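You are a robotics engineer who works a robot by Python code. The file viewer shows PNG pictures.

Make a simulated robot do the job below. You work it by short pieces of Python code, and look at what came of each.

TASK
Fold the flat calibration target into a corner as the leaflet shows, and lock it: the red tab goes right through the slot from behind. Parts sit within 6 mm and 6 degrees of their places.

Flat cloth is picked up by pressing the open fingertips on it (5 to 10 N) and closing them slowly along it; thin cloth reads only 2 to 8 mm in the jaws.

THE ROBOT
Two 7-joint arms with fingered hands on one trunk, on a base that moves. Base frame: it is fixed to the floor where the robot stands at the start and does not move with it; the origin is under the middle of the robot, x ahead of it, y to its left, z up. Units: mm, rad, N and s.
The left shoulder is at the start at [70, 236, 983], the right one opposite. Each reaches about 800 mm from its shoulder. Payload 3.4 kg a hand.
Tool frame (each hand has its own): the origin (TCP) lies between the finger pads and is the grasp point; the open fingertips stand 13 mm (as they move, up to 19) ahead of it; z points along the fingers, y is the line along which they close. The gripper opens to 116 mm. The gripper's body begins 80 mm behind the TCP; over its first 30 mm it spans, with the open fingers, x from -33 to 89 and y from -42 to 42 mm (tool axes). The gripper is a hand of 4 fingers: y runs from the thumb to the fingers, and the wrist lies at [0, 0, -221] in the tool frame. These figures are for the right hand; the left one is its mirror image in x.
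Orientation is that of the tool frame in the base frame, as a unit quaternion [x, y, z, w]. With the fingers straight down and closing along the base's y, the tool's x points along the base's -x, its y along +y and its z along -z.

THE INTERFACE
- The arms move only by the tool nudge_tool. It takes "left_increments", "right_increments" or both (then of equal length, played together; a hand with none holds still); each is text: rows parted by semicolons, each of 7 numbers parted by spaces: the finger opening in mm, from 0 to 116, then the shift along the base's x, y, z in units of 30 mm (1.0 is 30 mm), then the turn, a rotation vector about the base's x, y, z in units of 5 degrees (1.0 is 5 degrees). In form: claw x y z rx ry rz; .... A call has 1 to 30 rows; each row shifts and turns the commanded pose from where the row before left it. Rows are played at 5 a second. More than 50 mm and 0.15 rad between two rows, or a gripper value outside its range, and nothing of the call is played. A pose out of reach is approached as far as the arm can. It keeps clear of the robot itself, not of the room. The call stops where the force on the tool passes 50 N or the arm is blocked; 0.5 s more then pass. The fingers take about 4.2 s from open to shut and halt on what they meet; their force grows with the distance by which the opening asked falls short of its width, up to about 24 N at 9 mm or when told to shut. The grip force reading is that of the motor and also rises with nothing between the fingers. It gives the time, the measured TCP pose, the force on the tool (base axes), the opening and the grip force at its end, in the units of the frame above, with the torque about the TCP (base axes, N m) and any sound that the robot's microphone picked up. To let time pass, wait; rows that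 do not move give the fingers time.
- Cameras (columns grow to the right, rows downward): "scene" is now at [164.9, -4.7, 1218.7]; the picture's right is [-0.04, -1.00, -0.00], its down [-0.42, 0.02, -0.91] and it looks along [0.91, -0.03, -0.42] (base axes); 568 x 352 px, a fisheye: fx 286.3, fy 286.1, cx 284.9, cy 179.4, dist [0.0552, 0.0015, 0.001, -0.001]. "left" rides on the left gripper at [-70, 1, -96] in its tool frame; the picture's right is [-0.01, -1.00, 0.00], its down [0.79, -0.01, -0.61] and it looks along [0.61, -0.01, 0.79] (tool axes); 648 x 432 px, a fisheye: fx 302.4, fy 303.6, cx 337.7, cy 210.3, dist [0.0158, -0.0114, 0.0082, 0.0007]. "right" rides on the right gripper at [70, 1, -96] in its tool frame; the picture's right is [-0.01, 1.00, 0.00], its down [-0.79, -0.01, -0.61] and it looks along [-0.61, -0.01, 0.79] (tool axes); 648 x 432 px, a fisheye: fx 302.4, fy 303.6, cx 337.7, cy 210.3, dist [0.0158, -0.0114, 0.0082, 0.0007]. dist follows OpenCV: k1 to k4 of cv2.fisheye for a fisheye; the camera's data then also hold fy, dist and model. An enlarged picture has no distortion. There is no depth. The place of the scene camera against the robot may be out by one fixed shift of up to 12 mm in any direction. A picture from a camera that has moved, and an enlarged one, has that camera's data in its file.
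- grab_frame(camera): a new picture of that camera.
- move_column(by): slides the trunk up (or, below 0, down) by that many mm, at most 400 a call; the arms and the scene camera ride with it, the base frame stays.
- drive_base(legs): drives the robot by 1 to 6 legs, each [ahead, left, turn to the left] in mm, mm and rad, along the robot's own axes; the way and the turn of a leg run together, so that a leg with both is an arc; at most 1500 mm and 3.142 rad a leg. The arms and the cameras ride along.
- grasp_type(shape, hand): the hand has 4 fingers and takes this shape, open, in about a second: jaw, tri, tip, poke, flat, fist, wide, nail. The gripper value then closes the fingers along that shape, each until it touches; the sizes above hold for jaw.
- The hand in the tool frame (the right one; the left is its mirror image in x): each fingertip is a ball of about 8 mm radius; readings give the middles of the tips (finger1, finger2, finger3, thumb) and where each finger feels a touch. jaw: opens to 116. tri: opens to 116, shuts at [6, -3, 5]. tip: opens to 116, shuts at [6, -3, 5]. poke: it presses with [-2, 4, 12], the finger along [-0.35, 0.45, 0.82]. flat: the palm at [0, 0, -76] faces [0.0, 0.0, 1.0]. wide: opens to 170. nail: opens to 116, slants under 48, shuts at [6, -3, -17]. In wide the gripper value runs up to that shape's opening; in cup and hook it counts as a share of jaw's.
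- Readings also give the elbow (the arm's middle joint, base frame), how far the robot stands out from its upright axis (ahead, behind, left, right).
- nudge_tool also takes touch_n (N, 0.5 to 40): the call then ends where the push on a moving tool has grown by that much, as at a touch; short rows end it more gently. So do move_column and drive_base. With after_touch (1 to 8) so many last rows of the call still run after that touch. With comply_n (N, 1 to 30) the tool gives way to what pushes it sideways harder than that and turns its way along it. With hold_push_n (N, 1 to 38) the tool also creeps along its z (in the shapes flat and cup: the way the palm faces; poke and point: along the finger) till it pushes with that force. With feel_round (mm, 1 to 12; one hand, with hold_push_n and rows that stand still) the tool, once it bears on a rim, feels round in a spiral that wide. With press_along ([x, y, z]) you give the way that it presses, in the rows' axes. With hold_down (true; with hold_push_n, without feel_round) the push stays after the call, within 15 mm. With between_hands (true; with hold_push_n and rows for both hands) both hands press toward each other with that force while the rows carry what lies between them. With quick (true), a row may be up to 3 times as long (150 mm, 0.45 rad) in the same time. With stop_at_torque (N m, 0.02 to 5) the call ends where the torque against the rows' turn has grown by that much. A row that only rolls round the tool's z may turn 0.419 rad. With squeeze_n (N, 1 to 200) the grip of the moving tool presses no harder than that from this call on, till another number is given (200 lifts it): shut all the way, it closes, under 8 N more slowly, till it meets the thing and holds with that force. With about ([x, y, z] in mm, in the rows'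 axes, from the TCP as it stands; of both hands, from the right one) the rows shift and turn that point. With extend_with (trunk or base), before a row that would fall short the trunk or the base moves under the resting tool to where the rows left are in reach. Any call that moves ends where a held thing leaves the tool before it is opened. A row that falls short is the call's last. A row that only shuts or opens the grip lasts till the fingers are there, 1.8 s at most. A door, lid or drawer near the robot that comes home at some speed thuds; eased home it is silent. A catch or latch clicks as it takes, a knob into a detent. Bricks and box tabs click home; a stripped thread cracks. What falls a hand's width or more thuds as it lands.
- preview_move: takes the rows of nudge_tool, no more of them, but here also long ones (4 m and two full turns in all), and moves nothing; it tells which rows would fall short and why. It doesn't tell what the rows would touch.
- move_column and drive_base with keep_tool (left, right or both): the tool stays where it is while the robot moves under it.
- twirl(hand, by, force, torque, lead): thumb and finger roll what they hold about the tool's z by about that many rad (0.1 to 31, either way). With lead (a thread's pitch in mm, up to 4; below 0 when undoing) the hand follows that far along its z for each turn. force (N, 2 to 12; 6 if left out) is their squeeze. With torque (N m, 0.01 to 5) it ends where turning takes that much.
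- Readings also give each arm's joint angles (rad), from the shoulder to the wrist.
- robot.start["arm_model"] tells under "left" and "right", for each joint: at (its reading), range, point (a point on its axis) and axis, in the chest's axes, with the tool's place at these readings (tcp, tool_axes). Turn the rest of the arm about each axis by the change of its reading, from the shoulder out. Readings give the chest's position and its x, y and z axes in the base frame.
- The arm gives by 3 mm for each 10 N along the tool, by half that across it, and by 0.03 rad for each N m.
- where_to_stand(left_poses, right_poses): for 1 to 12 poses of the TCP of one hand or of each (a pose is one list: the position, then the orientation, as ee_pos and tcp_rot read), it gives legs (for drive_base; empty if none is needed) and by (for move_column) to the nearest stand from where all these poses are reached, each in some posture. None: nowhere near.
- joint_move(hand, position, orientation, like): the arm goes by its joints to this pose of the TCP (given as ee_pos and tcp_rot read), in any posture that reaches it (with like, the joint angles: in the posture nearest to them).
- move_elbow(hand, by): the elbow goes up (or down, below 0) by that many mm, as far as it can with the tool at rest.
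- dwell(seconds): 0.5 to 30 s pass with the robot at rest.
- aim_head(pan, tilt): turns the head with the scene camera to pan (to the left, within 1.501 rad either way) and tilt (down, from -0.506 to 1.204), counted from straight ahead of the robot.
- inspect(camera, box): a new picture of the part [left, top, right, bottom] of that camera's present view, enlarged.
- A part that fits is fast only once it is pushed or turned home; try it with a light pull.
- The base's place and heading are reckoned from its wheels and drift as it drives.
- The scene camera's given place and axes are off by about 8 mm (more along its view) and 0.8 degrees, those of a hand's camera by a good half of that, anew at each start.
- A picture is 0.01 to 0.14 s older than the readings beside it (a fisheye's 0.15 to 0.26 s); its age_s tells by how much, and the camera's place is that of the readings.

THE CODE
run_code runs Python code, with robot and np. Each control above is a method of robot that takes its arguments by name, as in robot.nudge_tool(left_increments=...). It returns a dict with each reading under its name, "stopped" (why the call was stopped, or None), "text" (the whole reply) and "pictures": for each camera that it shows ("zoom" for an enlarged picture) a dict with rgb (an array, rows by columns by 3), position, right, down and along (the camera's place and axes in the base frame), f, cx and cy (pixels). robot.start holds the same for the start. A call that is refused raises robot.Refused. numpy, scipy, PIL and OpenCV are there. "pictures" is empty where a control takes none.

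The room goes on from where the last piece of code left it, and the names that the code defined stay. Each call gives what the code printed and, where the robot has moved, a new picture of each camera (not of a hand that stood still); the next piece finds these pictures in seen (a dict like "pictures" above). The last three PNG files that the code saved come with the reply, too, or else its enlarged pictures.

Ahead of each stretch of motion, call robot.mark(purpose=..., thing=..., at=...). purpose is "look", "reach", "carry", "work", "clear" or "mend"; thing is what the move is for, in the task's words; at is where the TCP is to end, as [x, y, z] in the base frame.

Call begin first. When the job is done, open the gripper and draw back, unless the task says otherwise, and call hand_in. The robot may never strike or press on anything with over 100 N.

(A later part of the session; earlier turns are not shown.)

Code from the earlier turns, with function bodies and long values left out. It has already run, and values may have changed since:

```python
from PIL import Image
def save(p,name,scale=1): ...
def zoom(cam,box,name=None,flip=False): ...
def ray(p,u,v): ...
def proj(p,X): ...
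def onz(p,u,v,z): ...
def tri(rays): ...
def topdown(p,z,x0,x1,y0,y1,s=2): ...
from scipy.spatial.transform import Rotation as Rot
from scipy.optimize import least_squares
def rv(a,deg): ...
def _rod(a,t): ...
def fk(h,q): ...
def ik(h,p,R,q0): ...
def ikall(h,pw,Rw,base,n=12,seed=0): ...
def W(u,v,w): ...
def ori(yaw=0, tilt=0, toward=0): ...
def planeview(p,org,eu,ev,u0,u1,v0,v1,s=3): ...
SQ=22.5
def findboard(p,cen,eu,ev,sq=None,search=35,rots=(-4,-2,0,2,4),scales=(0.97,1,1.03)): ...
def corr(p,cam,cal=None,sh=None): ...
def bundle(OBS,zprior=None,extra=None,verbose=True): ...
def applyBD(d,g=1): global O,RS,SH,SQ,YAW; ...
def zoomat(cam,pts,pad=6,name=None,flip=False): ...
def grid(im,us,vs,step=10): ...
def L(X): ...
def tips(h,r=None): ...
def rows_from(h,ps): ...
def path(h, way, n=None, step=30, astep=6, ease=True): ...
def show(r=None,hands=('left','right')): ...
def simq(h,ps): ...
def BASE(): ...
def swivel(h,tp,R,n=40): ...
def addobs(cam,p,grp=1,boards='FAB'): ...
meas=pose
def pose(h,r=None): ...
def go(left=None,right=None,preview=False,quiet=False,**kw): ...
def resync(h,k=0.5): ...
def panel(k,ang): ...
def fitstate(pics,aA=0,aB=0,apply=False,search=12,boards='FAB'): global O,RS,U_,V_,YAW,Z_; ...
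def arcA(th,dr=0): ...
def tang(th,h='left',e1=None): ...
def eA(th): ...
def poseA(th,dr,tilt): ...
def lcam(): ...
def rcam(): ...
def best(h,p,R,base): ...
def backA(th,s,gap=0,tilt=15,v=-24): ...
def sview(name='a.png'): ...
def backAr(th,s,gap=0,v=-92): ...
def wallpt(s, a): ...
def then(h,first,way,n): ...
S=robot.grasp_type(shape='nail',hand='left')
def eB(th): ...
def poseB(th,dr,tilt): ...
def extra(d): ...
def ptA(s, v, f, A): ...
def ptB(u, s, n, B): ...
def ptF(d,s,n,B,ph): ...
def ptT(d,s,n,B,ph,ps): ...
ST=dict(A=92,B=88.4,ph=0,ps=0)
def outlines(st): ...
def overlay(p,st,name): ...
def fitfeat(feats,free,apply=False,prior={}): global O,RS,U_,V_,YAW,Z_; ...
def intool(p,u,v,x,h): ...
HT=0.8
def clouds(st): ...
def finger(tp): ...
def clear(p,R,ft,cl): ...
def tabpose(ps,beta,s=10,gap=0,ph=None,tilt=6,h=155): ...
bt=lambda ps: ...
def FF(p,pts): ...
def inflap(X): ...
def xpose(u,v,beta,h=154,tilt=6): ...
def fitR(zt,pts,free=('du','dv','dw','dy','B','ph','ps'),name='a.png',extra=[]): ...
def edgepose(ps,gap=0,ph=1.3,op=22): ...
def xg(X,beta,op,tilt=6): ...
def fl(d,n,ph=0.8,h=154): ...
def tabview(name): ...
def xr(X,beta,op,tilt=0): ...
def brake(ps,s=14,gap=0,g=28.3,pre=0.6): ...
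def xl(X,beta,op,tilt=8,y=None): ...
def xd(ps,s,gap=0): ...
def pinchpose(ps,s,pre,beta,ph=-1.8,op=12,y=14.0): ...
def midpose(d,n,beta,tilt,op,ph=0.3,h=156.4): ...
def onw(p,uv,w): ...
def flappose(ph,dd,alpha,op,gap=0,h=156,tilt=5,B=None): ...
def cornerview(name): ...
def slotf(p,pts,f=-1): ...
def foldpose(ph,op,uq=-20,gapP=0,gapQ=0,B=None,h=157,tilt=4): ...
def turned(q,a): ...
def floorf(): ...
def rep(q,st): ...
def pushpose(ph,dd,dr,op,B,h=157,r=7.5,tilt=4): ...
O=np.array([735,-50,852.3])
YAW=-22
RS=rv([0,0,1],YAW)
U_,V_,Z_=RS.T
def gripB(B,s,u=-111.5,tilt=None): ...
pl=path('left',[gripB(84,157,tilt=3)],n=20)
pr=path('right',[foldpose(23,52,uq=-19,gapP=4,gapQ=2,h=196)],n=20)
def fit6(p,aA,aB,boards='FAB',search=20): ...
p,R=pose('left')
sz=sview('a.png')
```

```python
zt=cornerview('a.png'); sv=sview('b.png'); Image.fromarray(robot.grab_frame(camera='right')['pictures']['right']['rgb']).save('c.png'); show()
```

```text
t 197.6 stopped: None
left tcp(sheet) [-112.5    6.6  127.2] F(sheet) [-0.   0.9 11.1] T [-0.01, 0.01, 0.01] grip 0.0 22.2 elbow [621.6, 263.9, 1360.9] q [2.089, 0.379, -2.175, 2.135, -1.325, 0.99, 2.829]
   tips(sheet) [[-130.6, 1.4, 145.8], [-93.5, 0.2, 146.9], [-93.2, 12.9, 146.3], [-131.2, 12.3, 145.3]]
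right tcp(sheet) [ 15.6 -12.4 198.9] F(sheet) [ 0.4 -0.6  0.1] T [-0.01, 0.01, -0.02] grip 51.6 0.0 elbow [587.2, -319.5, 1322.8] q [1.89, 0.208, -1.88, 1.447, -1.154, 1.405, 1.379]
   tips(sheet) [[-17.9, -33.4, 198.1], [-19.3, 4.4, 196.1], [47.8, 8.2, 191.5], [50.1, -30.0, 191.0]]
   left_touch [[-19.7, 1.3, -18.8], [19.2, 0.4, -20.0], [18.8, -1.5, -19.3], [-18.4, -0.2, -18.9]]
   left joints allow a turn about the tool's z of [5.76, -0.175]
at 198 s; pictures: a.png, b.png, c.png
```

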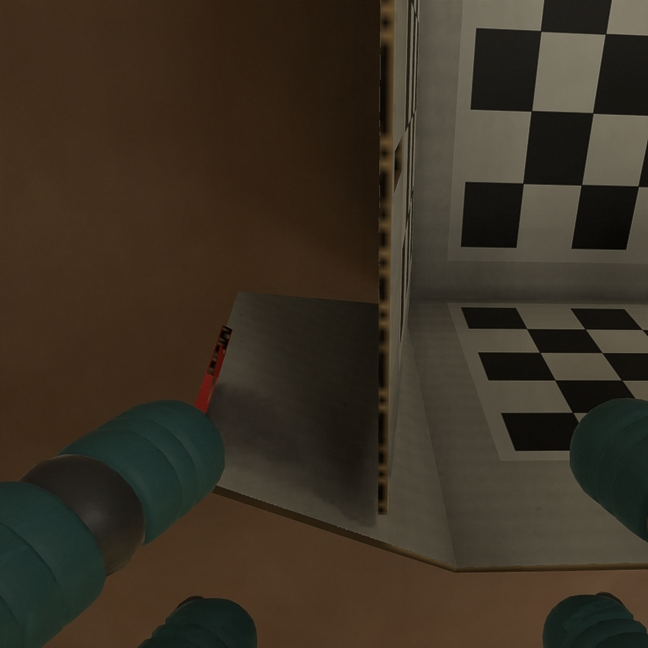

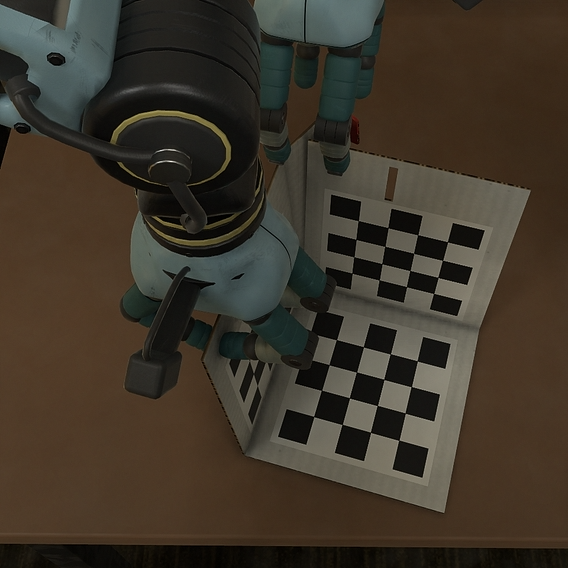

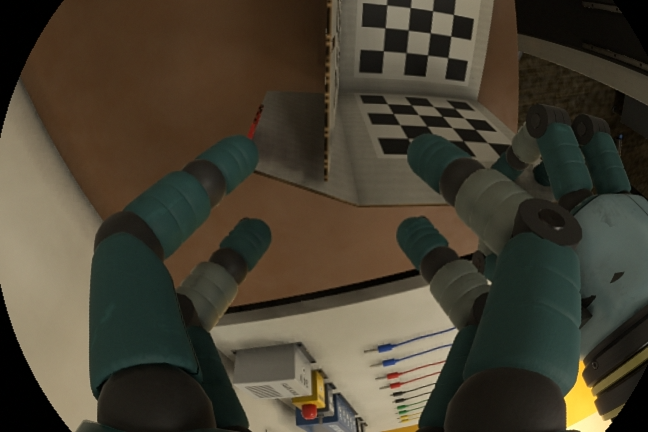

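```python
fitR(zt,dict(flow=(239,293),Acorner=(378,515),hinge=(456,569),tiplow=(231,329)),free=('du','dv','dw','dy','A','B','ph','ps'),extra=floorf())
print(ST,O,YAW); show()
sv=sview('b.png'); overlay(sv,ST,'b.png')
```

```text
{'du': '-2.4+-0.3', 'dv': '-3.8+-0.2', 'dw': '0.8+-0.5', 'dy': '0.9+-0.2', 'A': '83.2+-0.1', 'B': '85.4+-0.3', 'ph': '23.6+-0.5', 'ps': '91.5+-2.0'} res [-0.9 -1.1  0.  -0.4  1.2  0.  -0.3  0.5 -0.1  0.   0.3  0.1  0.4 -0.3
 -0.6  0.1 -0.3  0.2  0.2 -0.4]
tips [[-15.9 -29.4 197.2]
 [-16.7   8.4 195.3]
 [ 50.3  11.2 190.7]
 [ 52.1 -27.1 190.2]]
hinge [ 58.6 -11.6 154.6] tab tip [ 51.8 -26.1 155.8]
Y' (array([  0.5,  49.2, 195. ]), array([50.7, 58.5]))
Y (array([-15.4,  14.8, 196.2]), array([16.8, 75.3]))
X (array([ 44.8, -14.9, 191.8]), array([-14.5,  15.9]))
X' (array([ 61.7,  19.3, 188.2]), array([19.3, -1.9]))
{'A': np.float64(83.22958454320187), 'B': np.float64(85.37494304086377), 'ph': np.float64(23.59998924956422), 'ps': np.float64(91.51484948514963)} [731.4 -52.6 853.1] -21.103800280968283
t 197.6 stopped: None
left tcp(sheet) [-109.9   12.1  126.4] F(sheet) [-0.   0.9 11.1] T [-0.01, 0.01, 0.01] grip 0.0 22.2 elbow [621.6, 263.9, 1360.9] q [2.089, 0.379, -2.175, 2.135, -1.325, 0.99, 2.829]
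   tips(sheet) [[-128.1, 7.1, 145.0], [-91.0, 5.4, 146.0], [-90.5, 18.1, 145.5], [-128.5, 18.0, 144.5]]
right tcp(sheet) [ 17.8  -8.9 198.1] F(sheet) [ 0.4 -0.6  0.1] T [-0.01, 0.01, -0.02] grip 51.6 0.0 elbow [587.2, -319.5, 1322.8] q [1.89, 0.208, -1.88, 1.447, -1.154, 1.405, 1.379]
   tips(sheet) [[-15.9, -29.4, 197.2], [-16.7, 8.4, 195.3], [50.3, 11.2, 190.7], [52.1, -27.1, 190.2]]
   left_touch [[-19.7, 1.3, -18.8], [19.2, 0.4, -20.0], [18.8, -1.5, -19.3], [-18.4, -0.2, -18.9]]
   left joints allow a turn about the tool's z of [5.76, -0.175]
at 198 s; pictures: a.png, b.png
```

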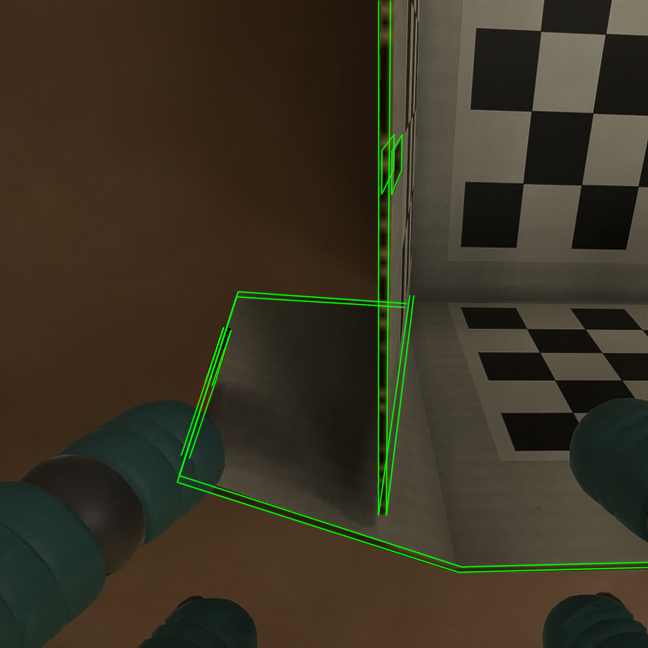

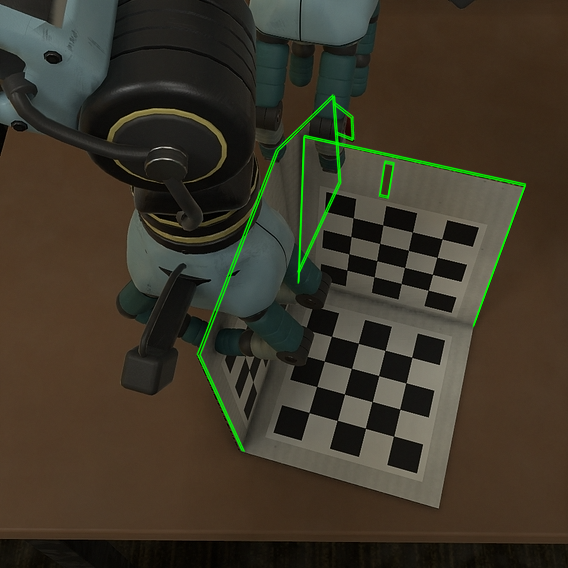

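```python
for op in (52,54,56,58):
  for gp,gq in ((1,1),(2,1.5),(3,1.5)):
    q=foldpose(ST['ph'],op,uq=-19,gapP=gp,gapQ=gq,h=156); print(op,gp,gq,foldpose.info,rep(q,ST))
print()
def ltips(q):
    ft=np.array([[19,1,5],[-19,1,5],[-19,-1,5],[19,-1,5.]]); ft[:,1]*=q[2]/2+8
    return L(ft@q[1].T+q[0])
for ph,op,uq,B,A in ((30,52,-19,85.4,83.2),(40,50,-19,86,83.2),(45,49,-19,87,85),(52,43,-17,88,86),(60,37,-14.5,89.2,88.5)):
    st=dict(ST,ph=ph,B=B,A=A); q=foldpose(ph,op,uq=uq,gapP=-1,gapQ=-2,B=B,h=156); print(ph,foldpose.info,rep(q,st),np.round(ltips(q)).tolist())
for ph,dd,dr,op in ((57,46.2,-29,37),(70,42.8,-12,25),(80,41,-6,16),(90,39,0,12)):
    st=dict(ST,ph=ph,B=89.2,A=89); q=pushpose(ph,dd,dr,op,89.2,h=156); print(ph,rep(q,st),np.round(ltips(q)).tolist())
print(L(pose('left')[0]),L(meas('left')[0]),L(pose('right')[0]),L(meas('right')[0]))
```

```text
52 1 1 (46.0, np.float64(-1.1)) {'f2B': 0.4, 'f3F': 0.2, 'f3T': 3.8, 'thT': 0.9}
52 2 1.5 (45.6, np.float64(0.2)) {'f2B': 0.9, 'f3F': 1.1, 'f3T': 5.1, 'thT': -0.3}
52 3 1.5 (45.1, np.float64(1.1)) {'f2B': 0.9, 'f3F': 2.1, 'thT': -1.5}
54 1 1 (48.2, np.float64(-1.8)) {'f2B': 0.4, 'f3F': 0.2, 'f3T': 2.9, 'thT': 1.6}
54 2 1.5 (47.8, np.float64(-0.5)) {'f2B': 0.9, 'f3F': 1.2, 'f3T': 4.1, 'thT': 0.5}
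54 3 1.5 (47.3, np.float64(0.4)) {'f2B': 0.9, 'f3F': 2.2, 'f3T': 5.3, 'thT': -0.7}
56 1 1 (50.3, np.float64(-2.4)) {'f2B': 0.4, 'f3F': 0.2, 'f3T': 2.2, 'thT': 2.3}
56 2 1.5 (49.9, np.float64(-1.2)) {'f2B': 0.9, 'f3F': 1.2, 'f3T': 3.4, 'thT': 1.2}
56 3 1.5 (49.5, np.float64(-0.3)) {'f2B': 0.9, 'f3F': 2.2, 'f3T': 4.6, 'thT': 0.2}
58 1 1 (52.5, np.float64(-3.0)) {'f2B': 0.5, 'f3F': 0.2, 'f3T': 1.7, 'thT': 3.2}
58 2 1.5 (52.1, np.float64(-1.8)) {'f2B': 0.9, 'f3F': 1.2, 'f3T': 2.8, 'thT': 2.2}
58 3 1.5 (51.7, np.float64(-1.0)) {'f2B': 0.9, 'f3F': 2.2, 'f3T': 4.0, 'thT': 1.3}

30 (47.8, np.float64(-9.4)) {'f2B': -2.2, 'f3F': -1.8, 'f3T': 1.0, 'thT': 3.4} [[-25.0, -32.0, 158.0], [-19.0, 6.0, 158.0], [48.0, -5.0, 153.0], [42.0, -43.0, 153.0]]
40 (48.1, np.float64(-15.7)) {'f2B': -2.2, 'f3F': -1.9, 'f3T': 1.5, 'thT': 3.4} [[-29.0, -33.0, 158.0], [-19.0, 3.0, 158.0], [44.0, -15.0, 154.0], [34.0, -51.0, 154.0]]
45 (48.5, np.float64(-19.1)) {'f2B': -2.5, 'f3F': -1.9, 'f3T': 1.7, 'thT': 3.6} [[-31.0, -36.0, 158.0], [-19.0, -0.0, 158.0], [42.0, -21.0, 154.0], [30.0, -57.0, 154.0]]
52 (46.3, np.float64(-23.4)) {'f2B': -2.9, 'f3F': -2.0, 'f3T': 3.3, 'thA': 2.3, 'thT': 2.6} [[-32.0, -38.0, 158.0], [-17.0, -3.0, 158.0], [37.0, -27.0, 154.0], [22.0, -62.0, 154.0]]
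60 (45.0, np.float64(-29.4)) {'f2B': -3.4, 'f3F': -2.0, 'f3T': 4.5, 'thA': 0.1, 'thT': 1.9} [[-33.0, -40.0, 157.0], [-14.0, -7.0, 157.0], [32.0, -33.0, 154.0], [13.0, -66.0, 154.0]]
57 {'f2B': -3.3, 'f3F': -1.8, 'f3T': 4.0, 'thA': 4.1, 'thT': 2.3} [[-31.0, -40.0, 159.0], [-12.0, -7.0, 159.0], [34.0, -32.0, 156.0], [16.0, -66.0, 156.0]]
70 {'f3F': -2.0, 'thA': 4.9} [[-24.0, -64.0, 158.0], [-16.0, -27.0, 158.0], [24.0, -36.0, 156.0], [16.0, -73.0, 156.0]]
80 {'f3A': 5.7, 'f3F': -2.0, 'thA': 1.7} [[-19.0, -72.0, 158.0], [-15.0, -34.0, 158.0], [17.0, -37.0, 156.0], [13.0, -75.0, 156.0]]
90 {'f3A': -1.3, 'f3F': -1.9, 'thA': -1.3} [[-18.0, -75.0, 158.0], [-18.0, -37.0, 158.0], [10.0, -37.0, 156.0], [10.0, -75.0, 156.0]]
[-109.4   13.5  123.9] [-109.9   12.1  126.4] [ 18.5  -8.3 199.4] [ 17.8  -8.9 198.1]
at 198 s; pictures: none, as the robot has not moved
```

```python
resync('right',0.5)
q1=foldpose(ST['ph'],56,uq=-19,gapP=2,gapQ=1.5,h=184); q2=foldpose(ST['ph'],56,uq=-19,gapP=1.5,gapQ=1.2,h=156)
robot.mark(purpose='reach',thing='flap',at=q2[0].tolist())
go(right=path('right',[q1,q2],n=10),touch_n=4)
zt=cornerview('a.png')
```

```text
right miss [-0.8 -0.5  0.9] [-0.5  0.5  0.1]
t 200.2 stopped: None
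left tcp(sheet) [-110.    12.1  126.4] F(sheet) [ 0.6  1.2 10.7] T [-0.01, 0.06, 0.01] grip 0.0 21.6 elbow [621.6, 263.9, 1360.9] q [2.089, 0.379, -2.175, 2.135, -1.325, 0.991, 2.827]
   tips(sheet) [[-128.2, 7.1, 145.0], [-91.1, 5.4, 146.0], [-90.6, 18.1, 145.5], [-128.6, 18.0, 144.5]]
right tcp(sheet) [ 15.9 -17.2 161.4] F(sheet) [-0.5  0.2  0.1] T [-0.01, 0.02, -0.03] grip 55.4 0.0 elbow [588.1, -322.9, 1304.6] q [1.841, 0.23, -1.927, 1.491, -1.199, 1.328, 1.456]
   tips(sheet) [[-20.6, -34.9, 160.0], [-20.0, 2.6, 159.5], [52.3, 0.4, 153.2], [50.8, -36.9, 153.2]]
   left_touch [[-19.1, 0.9, -19.0], [19.2, 0.9, -19.5], [19.4, -0.4, -18.0], [-19.0, -1.6, -19.8]]
   right joints allow a turn about the tool's z of [1.92, -4.363]
at 200 s; pictures: scene, right, a.png
```

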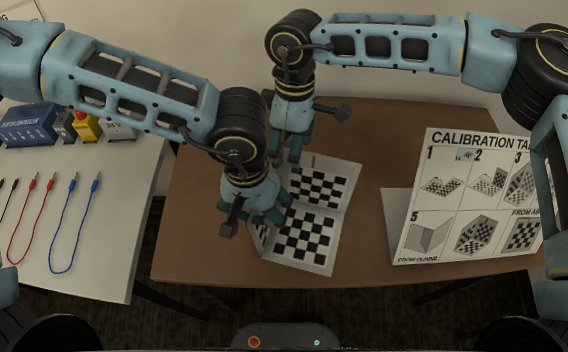

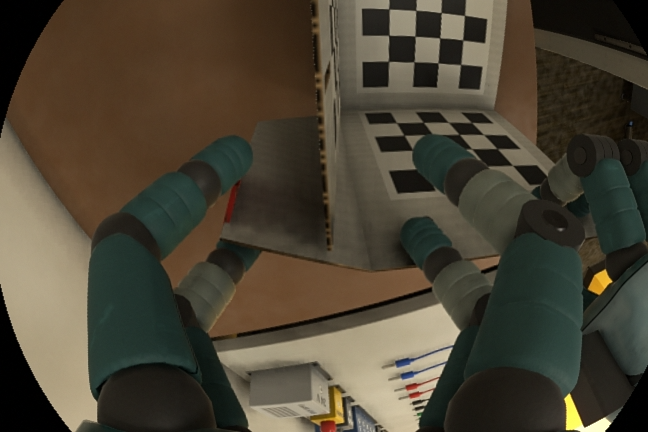

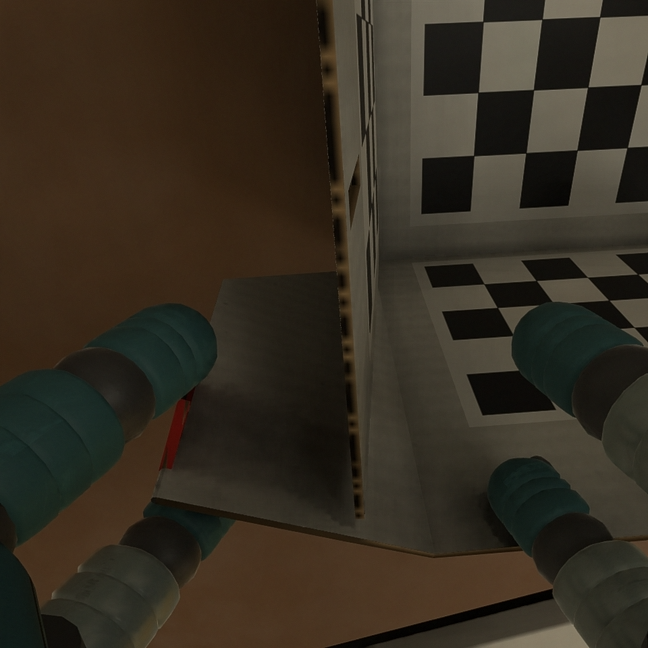

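```python
LB0=(pose('left')[0].copy(),pose('left')[1].copy(),85.35,W(0,0,-HT),U_.copy())
def leftB(B):
    Rr=rv(LB0[4],B-LB0[2]); return LB0[3]+Rr@(LB0[0]-LB0[3]),Rr@LB0[1],0
n=12; ts=np.linspace(0,1,n+1)[1:]
Bs=85.35+ts*(87.2-85.35)
rr=[foldpose(24+t*21,56-7*t,uq=-19,gapP=1-2*min(1,3*t),gapQ=1-3*min(1,3*t),B=B,h=156) for t,B in zip(ts,Bs)]
ll=[leftB(B) for B in Bs]
robot.mark(purpose='work',thing='flap',at=rr[-1][0].tolist())
go(left=ll,right=rr,touch_n=10)
zt=cornerview('a.png')
```

```text
left miss [-0.7 -0.2  3.5] [0.1 0.  0.1]
right miss [ 0.6  0.8 -0.7] [-0.1  0.4 -0.2]
t 203.3 stopped: None
left tcp(sheet) [-110.1    9.3  127.8] F(sheet) [-0.7  2.5 10.2] T [-0.11, -0.01, 0.07] grip 0.0 21.8 elbow [622.8, 249.7, 1359.8] q [2.089, 0.337, -2.164, 2.115, -1.314, 1.014, 2.845]
   tips(sheet) [[-128.2, 3.7, 146.3], [-91.1, 2.0, 147.1], [-90.6, 14.7, 146.9], [-128.6, 14.6, 146.2]]
right tcp(sheet) [  6.4 -28.5 160.3] F(sheet) [ 1.2 -2.2 -0.3] T [0.0, 0.01, 0.1] grip 49.0 0.1 elbow [583.8, -342.1, 1320.7] q [1.881, 0.293, -1.957, 1.607, -1.197, 1.269, 1.792]
   tips(sheet) [[-31.1, -35.6, 157.9], [-17.8, 0.2, 158.0], [43.2, -21.7, 152.4], [31.0, -57.6, 153.3]]
   left_touch [[-19.1, 2.2, -18.8], [19.5, 0.5, -19.5], [19.9, -0.3, -18.9], [-19.2, -0.4, -19.3]]
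   right_touch [None, [-25.0, 37.6, -3.4], [-11.7, -29.8, 4.3], None]
   left joints allow a turn about the tool's z of [5.76, -0.175]
   right joints allow a turn about the tool's z of [1.571, -4.712]
at 203 s; pictures: scene, right, left, a.png
```

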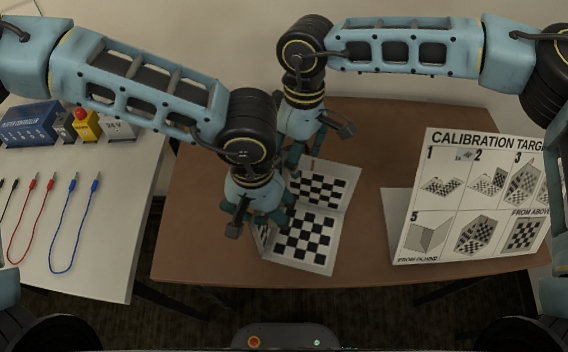

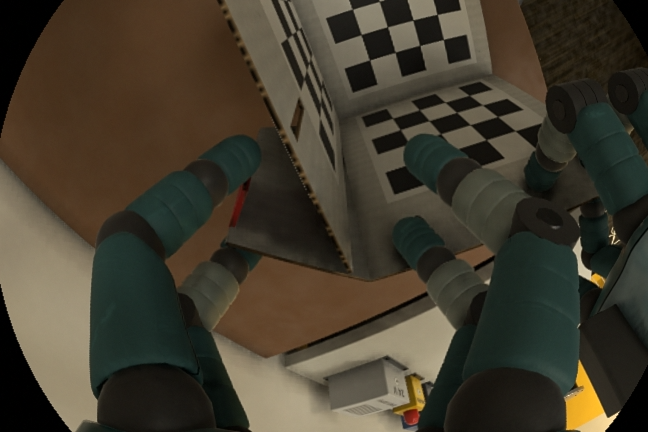

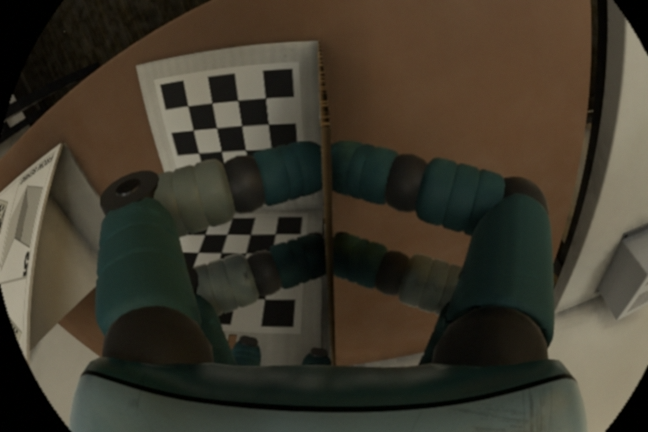

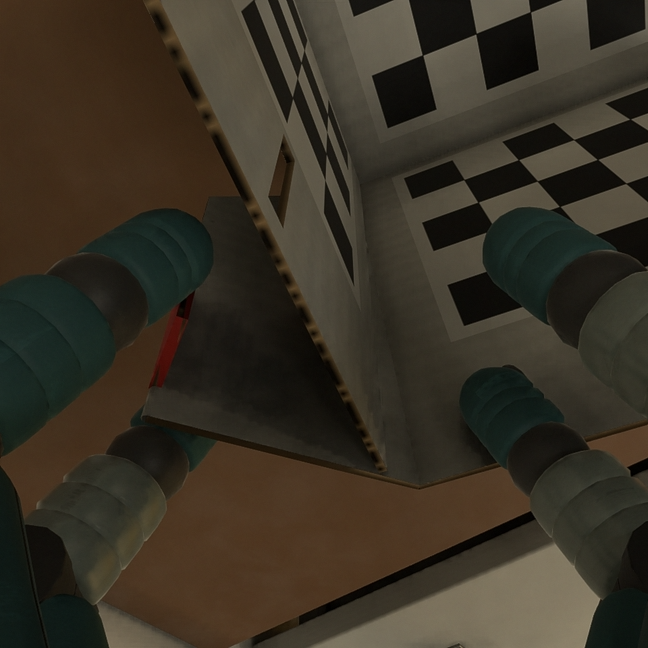

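```python
ST.update(B=87,ph=43,A=86)
fitR(zt,dict(flow=(208,197),Acorner=(379,471),hinge=(420,486),ftop=(143,416),basetop=(151,386)),free=('du','dv','dw','dy','A','B','ph'),extra=floorf()); print(ST)
```

```text
{'du': '0.9+-0.1', 'dv': '-0.3+-0.2', 'dw': '-1.1+-0.2', 'dy': '-0.3+-0.1', 'A': '86.8+-0.1', 'B': '87.3+-0.1', 'ph': '44.7+-0.4'} res [-1.5 -1.1 -0.1 -0.5 -0.2 -0.7  0.1 -0.3  0.2  0.8 -0.1  0.9 -0.9  0.4
 -0.9  1.  -0.7  0.2 -0.4  0.7]
tips [[-31.8 -35.4 159. ]
 [-18.7   0.4 159.1]
 [ 42.4 -21.2 153.5]
 [ 30.3 -57.1 154.4]]
hinge [ 46.2 -35.2 155. ] tab tip [ 34.6 -46.2 155.5]
Y' (array([  5.2,  55.2, 158. ]), array([56.6, 53.7]))
Y (array([-10.7,  20.5, 159.8]), array([22.3, 70.4]))
X (array([ 47.8,  -7.3, 153.1]), array([-7. , 12.7]))
X' (array([ 64.4,  26.7, 152.3]), array([26.6, -4.8]))
touch (array([-17.4,  17.5, 168.3]), array([19.6, 77.2]))
touch (array([ 48. ,   0.3, 154.2]), array([ 0.6, 12.3]))
{'A': np.float64(86.80293276595111), 'B': np.float64(87.32293832523416), 'ph': np.float64(44.67904578182115), 'ps': np.float64(91.51484948514963)}
at 203 s; pictures: a.png
```

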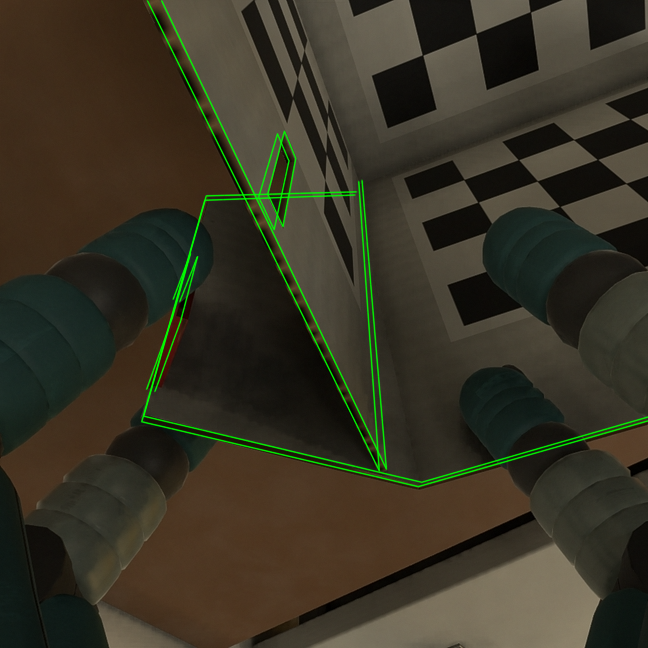

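```python
n=10; ts=np.linspace(0,1,n+1)[1:]
Bs=87.2+ts*(89.1-87.2)
rr=[foldpose(45+t*13,49-11*t,uq=-19+5.5*t,gapP=-1,gapQ=-2,B=B+0.1,h=156) for t,B in zip(ts,Bs)]
ll=[leftB(B) for B in Bs]
print(foldpose.info,rep(rr[-1],dict(ST,ph=58,B=89.2,A=88.3)))
robot.mark(purpose='work',thing='flap',at=rr[-1][0].tolist())
go(left=ll,right=rr,touch_n=10)
zt=cornerview('a.png')
```

```text
(46.4, np.float64(-29.1)) {'f2B': -3.3, 'f3F': -2.0, 'f3T': 3.4, 'thA': 1.8, 'thT': 2.7}
left miss [ 0.3 -0.5  2.5] [-0.2  0.   0.2]
right miss [-0.1 -0.8  0.2] [-0.3  0.3 -0.1]
t 205.9 stopped: None
left tcp(sheet) [-110.1    4.6  128.1] F(sheet) [-1.5  0.5 10.7] T [-0.07, 0.03, 0.04] grip 0.0 22.1 elbow [620.9, 241.5, 1364.4] q [2.091, 0.297, -2.157, 2.101, -1.311, 1.031, 2.873]
   tips(sheet) [[-128.1, -1.6, 146.4], [-91.0, -3.1, 147.2], [-90.6, 9.6, 147.4], [-128.6, 9.3, 146.6]]
right tcp(sheet) [  1.  -38.  160.7] F(sheet) [ 2.3 -0.3  0.8] T [0.03, -0.01, 0.03] grip 37.6 0.1 elbow [577.6, -349.0, 1319.1] q [1.904, 0.326, -1.979, 1.667, -1.201, 1.236, 1.984]
   tips(sheet) [[-31.4, -42.2, 158.1], [-12.0, -9.0, 158.9], [34.6, -34.6, 153.8], [15.2, -68.4, 154.1]]
   left_touch [[-18.9, 0.9, -19.2], [18.8, 1.8, -19.2], [19.5, -1.0, -19.2], [-18.7, -0.9, -19.2]]
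   right_touch [None, [-24.4, 34.4, -6.3], [-13.5, -25.1, 5.3], None]
   left joints allow a turn about the tool's z of [5.76, -0.175]
   right joints allow a turn about the tool's z of [1.396, -4.887]
at 206 s; pictures: scene, right, left, a.png
```

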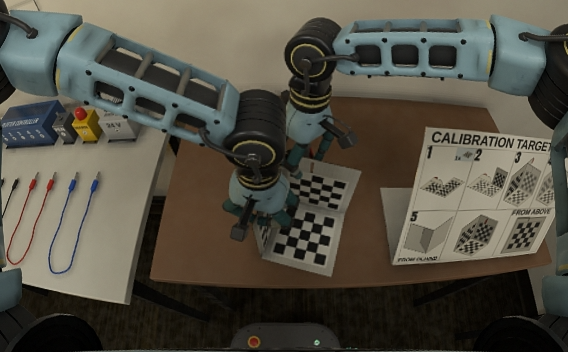

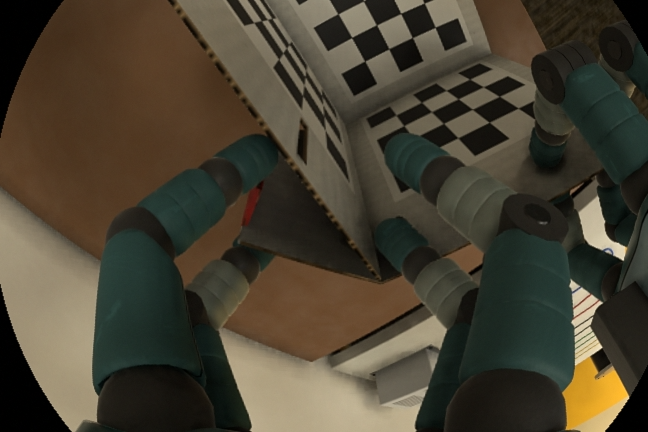

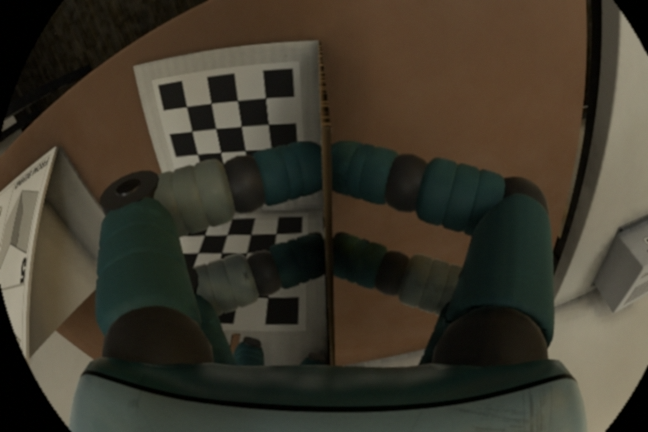

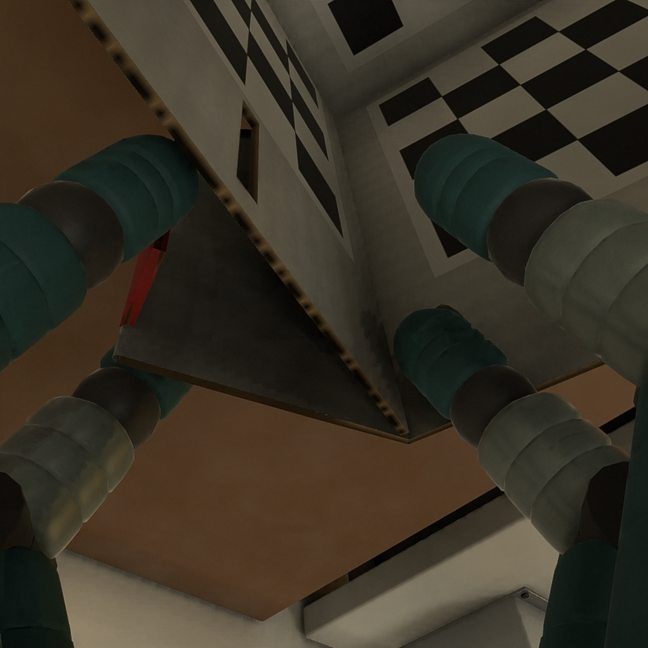

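```python
ST.update(B=89.1,ph=58,A=88.7)
fitR(zt,dict(Acorner=(403,436),hinge=(409,441),ftop=(113,355),basetop=(122,325)),free=('du','dv','dw','dy','A','B','ph'),extra=floorf()+slotf(zt,[(244,101),None,(257,203),(258,123)],f=1)); print(ST)
z2=zoomat('right',[W(45,-40,175),W(45,-70,175),W(-8,-70,175),W(-8,-45,125),W(45,-40,125),W(45,-70,125)],pad=8,name='b.png'); overlay(z2,ST,'c.png')
```

```text
{'du': '-1.2+-0.1', 'dv': '-1.6+-0.1', 'dw': '0.4+-0.2', 'dy': '0.3+-0.1', 'A': '89.1+-0.1', 'B': '89.2+-0.1', 'ph': '56.6+-0.4'} res [-0.8 -1.6 -0.4 -0.3  0.  -0.2 -0.6 -0.  -0.9  0.7 -1.2  1.8 -0.9  0.9
 -0.8  2.1 -1.   1.4 -0.3  2.3]
tips [[-30.3 -40.4 157.7]
 [-10.8  -7.3 158.4]
 [ 35.6 -33.2 153.4]
 [ 16.1 -66.8 153.7]]
hinge [ 36.5 -48.1 153.9] tab tip [ 22.9 -56.5 154.1]
Y' (array([ 17.2,  51.6, 157.9]), array([52.7, 41.7]))
Y (array([  0.3,  17.1, 159.1]), array([18.7, 59.5]))
X (array([ 47.4,  -7.5, 153.7]), array([-7.2, 13.1]))
X' (array([ 64.8,  27.3, 153.5]), array([27.2, -5.2]))
touch (array([ -9.5,  16.1, 169.5]), array([18. , 69.3]))
touch (array([ 47.5,  -0.9, 153.4]), array([-0.6, 12.8]))
{'A': np.float64(89.10184699186522), 'B': np.float64(89.15186606760443), 'ph': np.float64(56.62867995615596), 'ps': np.float64(91.51484948514963)}
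at 206 s; pictures: a.png, b.png, c.png
```

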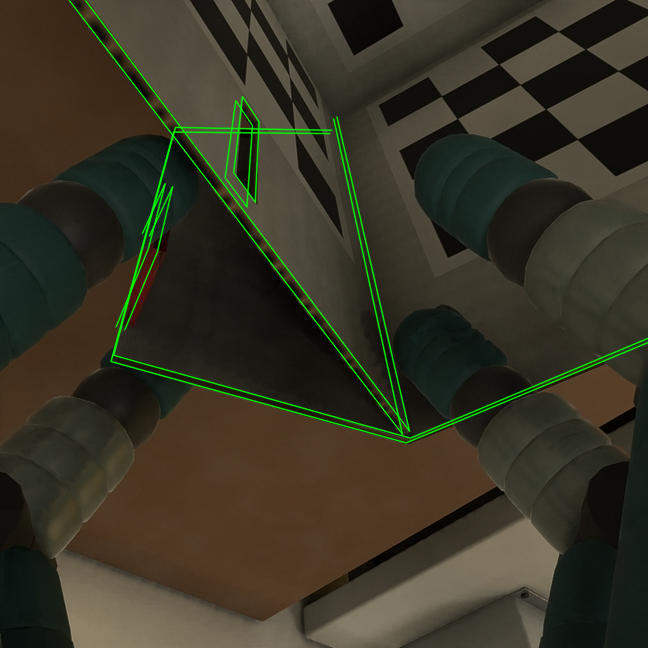

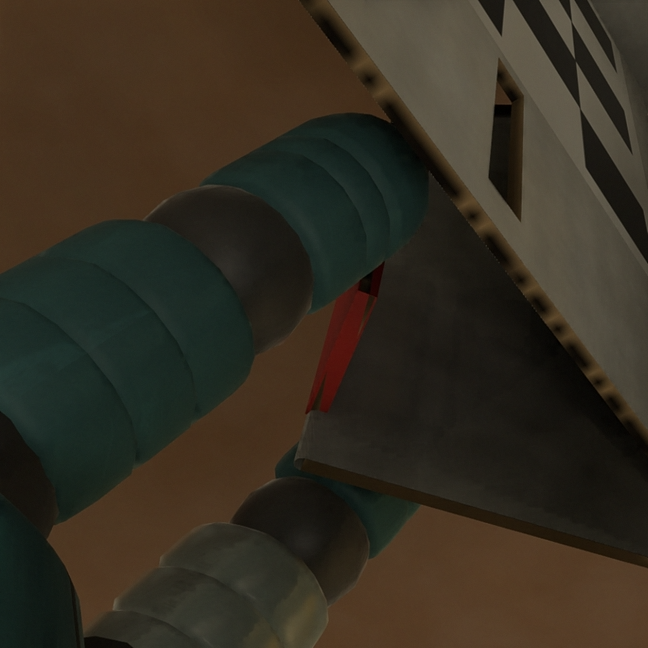

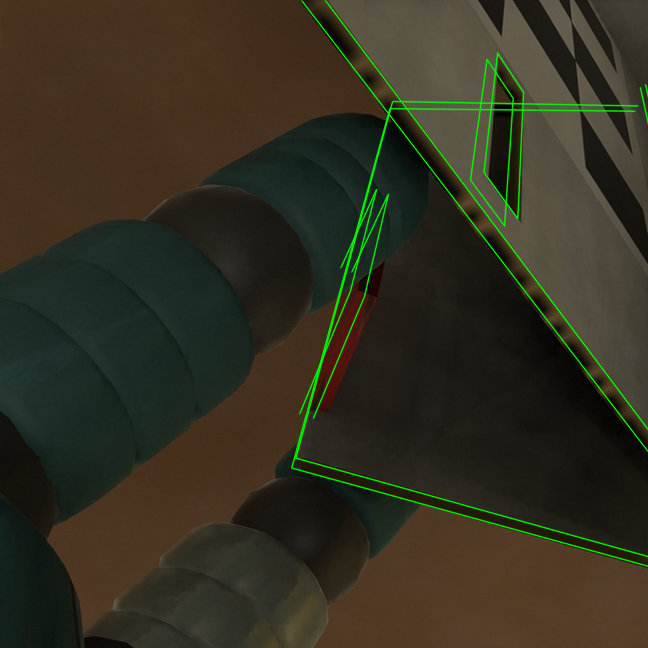

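```python
n=10; ts=np.linspace(0,1,n+1)[1:]
rr=[pushpose(57.5+12.5*t,47.2-4.2*t,-29+17*t,38-13*t,89.2,h=154.5) for t in ts]
print(L(pose('right')[0]),L(rr[0][0]),L(rr[1][0]))
for t,q in zip(ts,rr): print(rep(q,dict(ST,ph=57.5+12.5*t)))
robot.mark(purpose='work',thing='flap',at=rr[-1][0].tolist())
go(right=rr,touch_n=8)
zt=cornerview('a.png')
z2=zoomat('right',[W(45,-40,175),W(45,-70,175),W(-8,-70,175),W(-8,-45,125),W(45,-40,125),W(45,-70,125)],pad=8,name='b.png')
```

```text
[  2.2 -35.6 160.1] [  1.5 -38.9 160.9] [  1.3 -40.5 160.8]
{'f2B': -0.6, 'f3F': -1.9, 'f3T': 3.8, 'thA': 4.7, 'thT': 2.8}
{'f2B': 1.8, 'f3F': -1.9, 'f3T': 4.4, 'thA': 4.7, 'thT': 2.7}
{'f2B': 4.1, 'f3F': -1.9, 'f3T': 5.0, 'thA': 4.7, 'thT': 2.8}
{'f3F': -2.0, 'f3T': 5.6, 'thA': 4.7, 'thT': 3.0}
{'f3F': -2.0, 'thA': 4.8, 'thT': 3.4}
{'f3F': -2.0, 'thA': 4.9, 'thT': 3.8}
{'f3F': -2.0, 'thA': 4.9, 'thT': 4.4}
{'f3F': -2.0, 'thA': 5.0, 'thT': 5.1}
{'f3F': -2.0, 'thA': 5.2, 'thT': 5.9}
{'f3F': -2.0, 'thA': 5.3}
right miss [1.  0.4 0.2] [-0.1  0.4 -0.1]
t 208.4 stopped: None
left tcp(sheet) [-110.2    4.3  128.5] F(sheet) [-1.2 -1.4  9.9] T [0.02, 0.05, -0.15] grip 0.0 21.7 elbow [620.0, 242.8, 1362.9] q [2.091, 0.295, -2.155, 2.1, -1.311, 1.033, 2.869]
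   tips(sheet) [[-128.3, -1.7, 146.9], [-91.2, -3.6, 147.7], [-91.0, 8.2, 147.2], [-128.7, 9.2, 147.1]]
right tcp(sheet) [  1.8 -49.8 160.6] F(sheet) [0.8 1.7 1.3] T [0.01, -0.03, 0.02] grip 24.6 0.0 elbow [574.1, -360.2, 1316.4] q [1.888, 0.372, -1.957, 1.7, -1.223, 1.276, 1.684]
   tips(sheet) [[-22.1, -64.0, 158.6], [-15.1, -27.5, 156.6], [26.1, -35.1, 154.5], [17.1, -71.6, 154.5]]
   left_touch [[-19.0, 0.9, -18.2], [19.4, 2.5, -18.9], [19.5, -1.9, -19.7], [-18.9, -1.1, -18.9]]
   right_touch [None, None, [-14.8, -16.3, 6.0], None]
   right joints allow a turn about the tool's z of [1.745, -4.712]
at 208 s; pictures: scene, right, a.png, b.png
```

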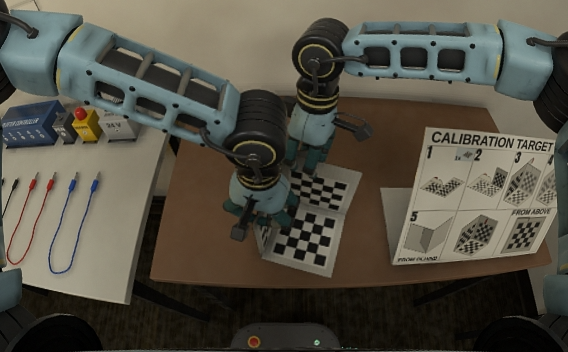

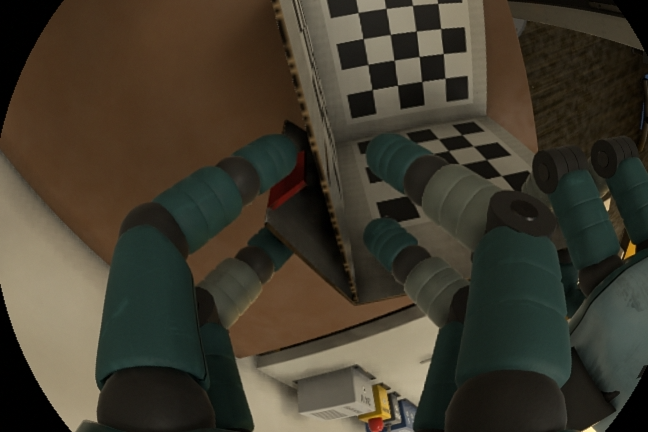

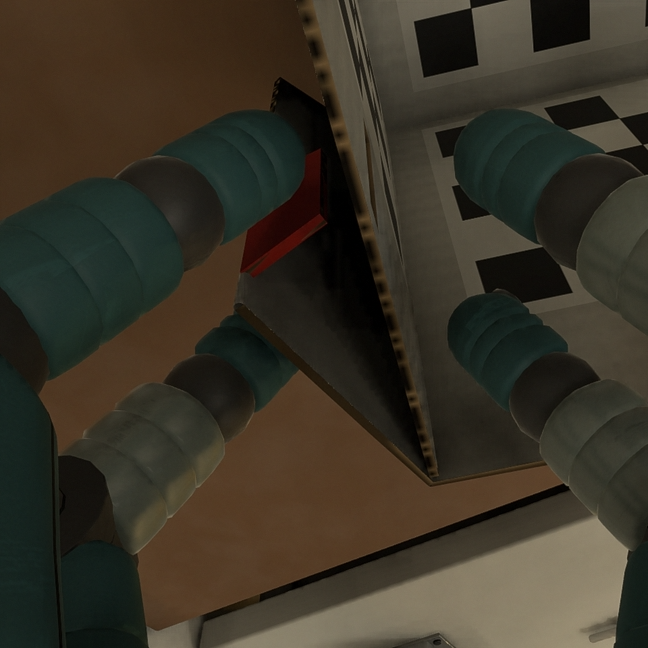

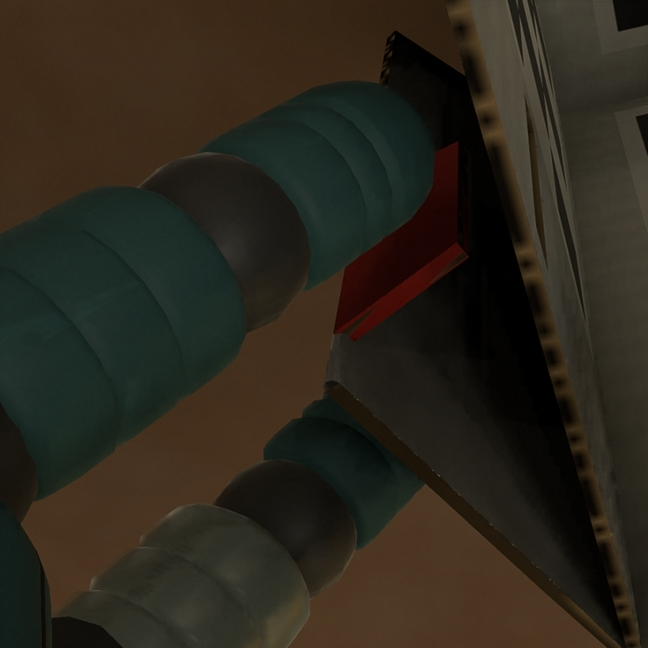

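```python
ST.update(ph=68)
ex=FF(z2,dict(tiptop=(468,256),tiptopo=(456,241),tiplowo=(458,143),flow=(399,32),ftop=(337,381),basetop=(354,340)))+slotf(z2,[(527,92),None,(547,279),None],f=1)
fitR(zt,dict(Acorner=(427,476),hinge=(432,484)),free=('du','dv','dw','dy','A','B','ph','ps'),extra=ex+floorf()); print(ST)
overlay(z2,ST,'a.png')
z3=zoomat('scene',[W(0,-30,180),W(0,-90,180),W(0,-90,120),W(0,-30,120)],pad=10,name='b.png')
z4=zoomat('left',[W(0,-30,175),W(0,-90,175),W(0,-90,110),W(0,-30,110)],pad=10,name='c.png')
```

```text
{'du': '-0.4+-0.1', 'dv': '-0.0+-0.1', 'dw': '-0.1+-0.2', 'dy': '-0.5+-0.1', 'A': '89.0+-0.1', 'B': '89.1+-0.1', 'ph': '68.7+-0.2', 'ps': '90.0+-0.6'} res [ 2.4  0.   1.1 -0.4 -0.8 -1.2  1.1  1.9  0.5 -1.6 -2.5 -2.5  3.1  2.4
 -3.5 -1.4 -2.  -0.8 -0.8 -3.2]
tips [[-21.1 -64.2 158.7]
 [-14.4 -27.6 156.7]
 [ 26.9 -34.8 154.6]
 [ 18.2 -71.4 154.6]]
hinge [ 25.2 -53.8 154. ] tab tip [ 10.3 -59.7 154.1]
Y' (array([ 53.2,  46.9, 158.5]), array([46.9,  7.1]))
Y (array([ 21.5,  27.4, 157.1]), array([27.4, 38.8]))
X (array([ 43.2,  -8.5, 154.8]), array([-8.5, 17.1]))
X' (array([ 74.1,  12.9, 154.3]), array([ 12.9, -13.8]))
touch (array([ 44.5,  -1.7, 153.7]), array([-1.7, 15.8]))
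{'A': np.float64(88.98323723517102), 'B': np.float64(89.13430653609046), 'ph': np.float64(68.6680759098377), 'ps': np.float64(89.99711774636123)}
at 208 s; pictures: a.png, b.png, c.png
```

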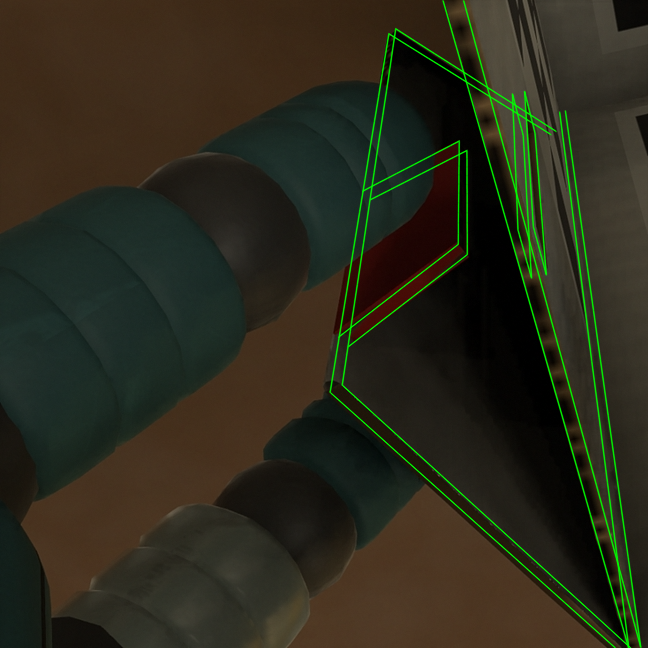

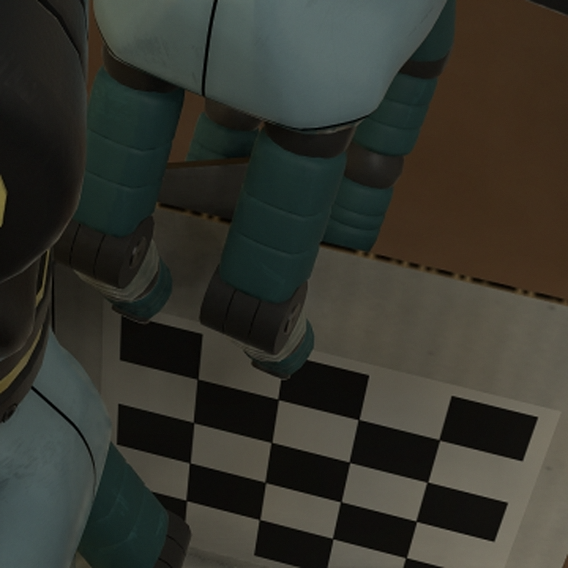

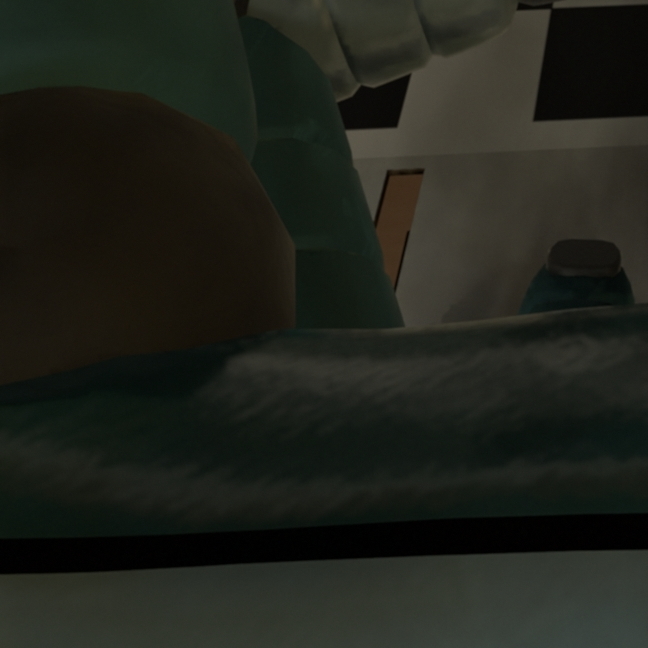

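```python
n=8; ts=np.linspace(0,1,n+1)[1:]
rr=[pushpose(69.5+11*t,43.2-1.7*t,-11.5+5.5*t,25-7*t,89.15,h=154.5) for t in ts]
print(L(pose('right')[0]),L(rr[0][0]),L(rr[1][0]))
for t,q in zip(ts,rr): print(rep(q,dict(ST,ph=69.5+11*t)))
robot.mark(purpose='work',thing='flap with the red tab',at=rr[-1][0].tolist())
go(right=rr,touch_n=6)
zt=cornerview('a.png')
z2=zoomat('right',[W(35,-40,175),W(35,-70,175),W(-18,-70,175),W(-18,-45,125),W(35,-40,125),W(35,-70,125)],pad=8,name='b.png')
z4=zoomat('left',[W(0,-30,175),W(0,-90,175),W(0,-90,110),W(0,-30,110)],pad=10,name='c.png')
```

```text
[  1.7 -50.2 160.6] [  0.9 -51.  160.5] [  0.6 -51.7 160.5]
{'f3F': -2.0, 'thA': 5.1}
{'f3F': -2.0, 'thA': 4.6}
{'f3F': -2.0, 'thA': 4.1}
{'f3F': -2.0, 'thA': 3.6}
{'f3F': -2.0, 'thA': 3.0}
{'f3F': -2.0, 'thA': 2.5}
{'f3F': -2.0, 'thA': 1.9}
{'f3A': 5.4, 'f3F': -2.0, 'thA': 1.4}
right miss [-0.3  1.4  1.5] [ 0.   0.4 -0.5]
t 210.6 stopped: None
left tcp(sheet) [-109.9    3.6  128.5] F(sheet) [-1.7 -1.2 10.4] T [-0.03, 0.0, -0.14] grip 0.0 21.4 elbow [624.4, 241.9, 1363.1] q [2.091, 0.295, -2.157, 2.1, -1.311, 1.031, 2.869]
   tips(sheet) [[-127.9, -2.7, 146.9], [-90.8, -4.2, 147.7], [-90.7, 7.6, 147.2], [-128.4, 8.2, 147.1]]
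right tcp(sheet) [ -1.9 -53.4 161.7] F(sheet) [2.2 0.8 1.8] T [0.05, -0.02, -0.05] grip 18.5 0.1 elbow [571.4, -365.9, 1316.5] q [1.887, 0.387, -1.951, 1.724, -1.234, 1.281, 1.607]
   tips(sheet) [[-21.1, -70.3, 157.8], [-17.2, -32.3, 159.2], [18.5, -37.0, 155.3], [12.3, -73.3, 156.0]]
   left_touch [[-18.4, 1.6, -19.4], [19.0, 1.9, -18.2], [19.3, -1.1, -19.7], [-19.7, -1.5, -18.8]]
   right_touch [None, None, [-16.2, -13.2, 5.9], None]
   right joints allow a turn about the tool's z of [1.745, -4.538]
at 211 s; pictures: scene, right, a.png, b.png, c.png
```

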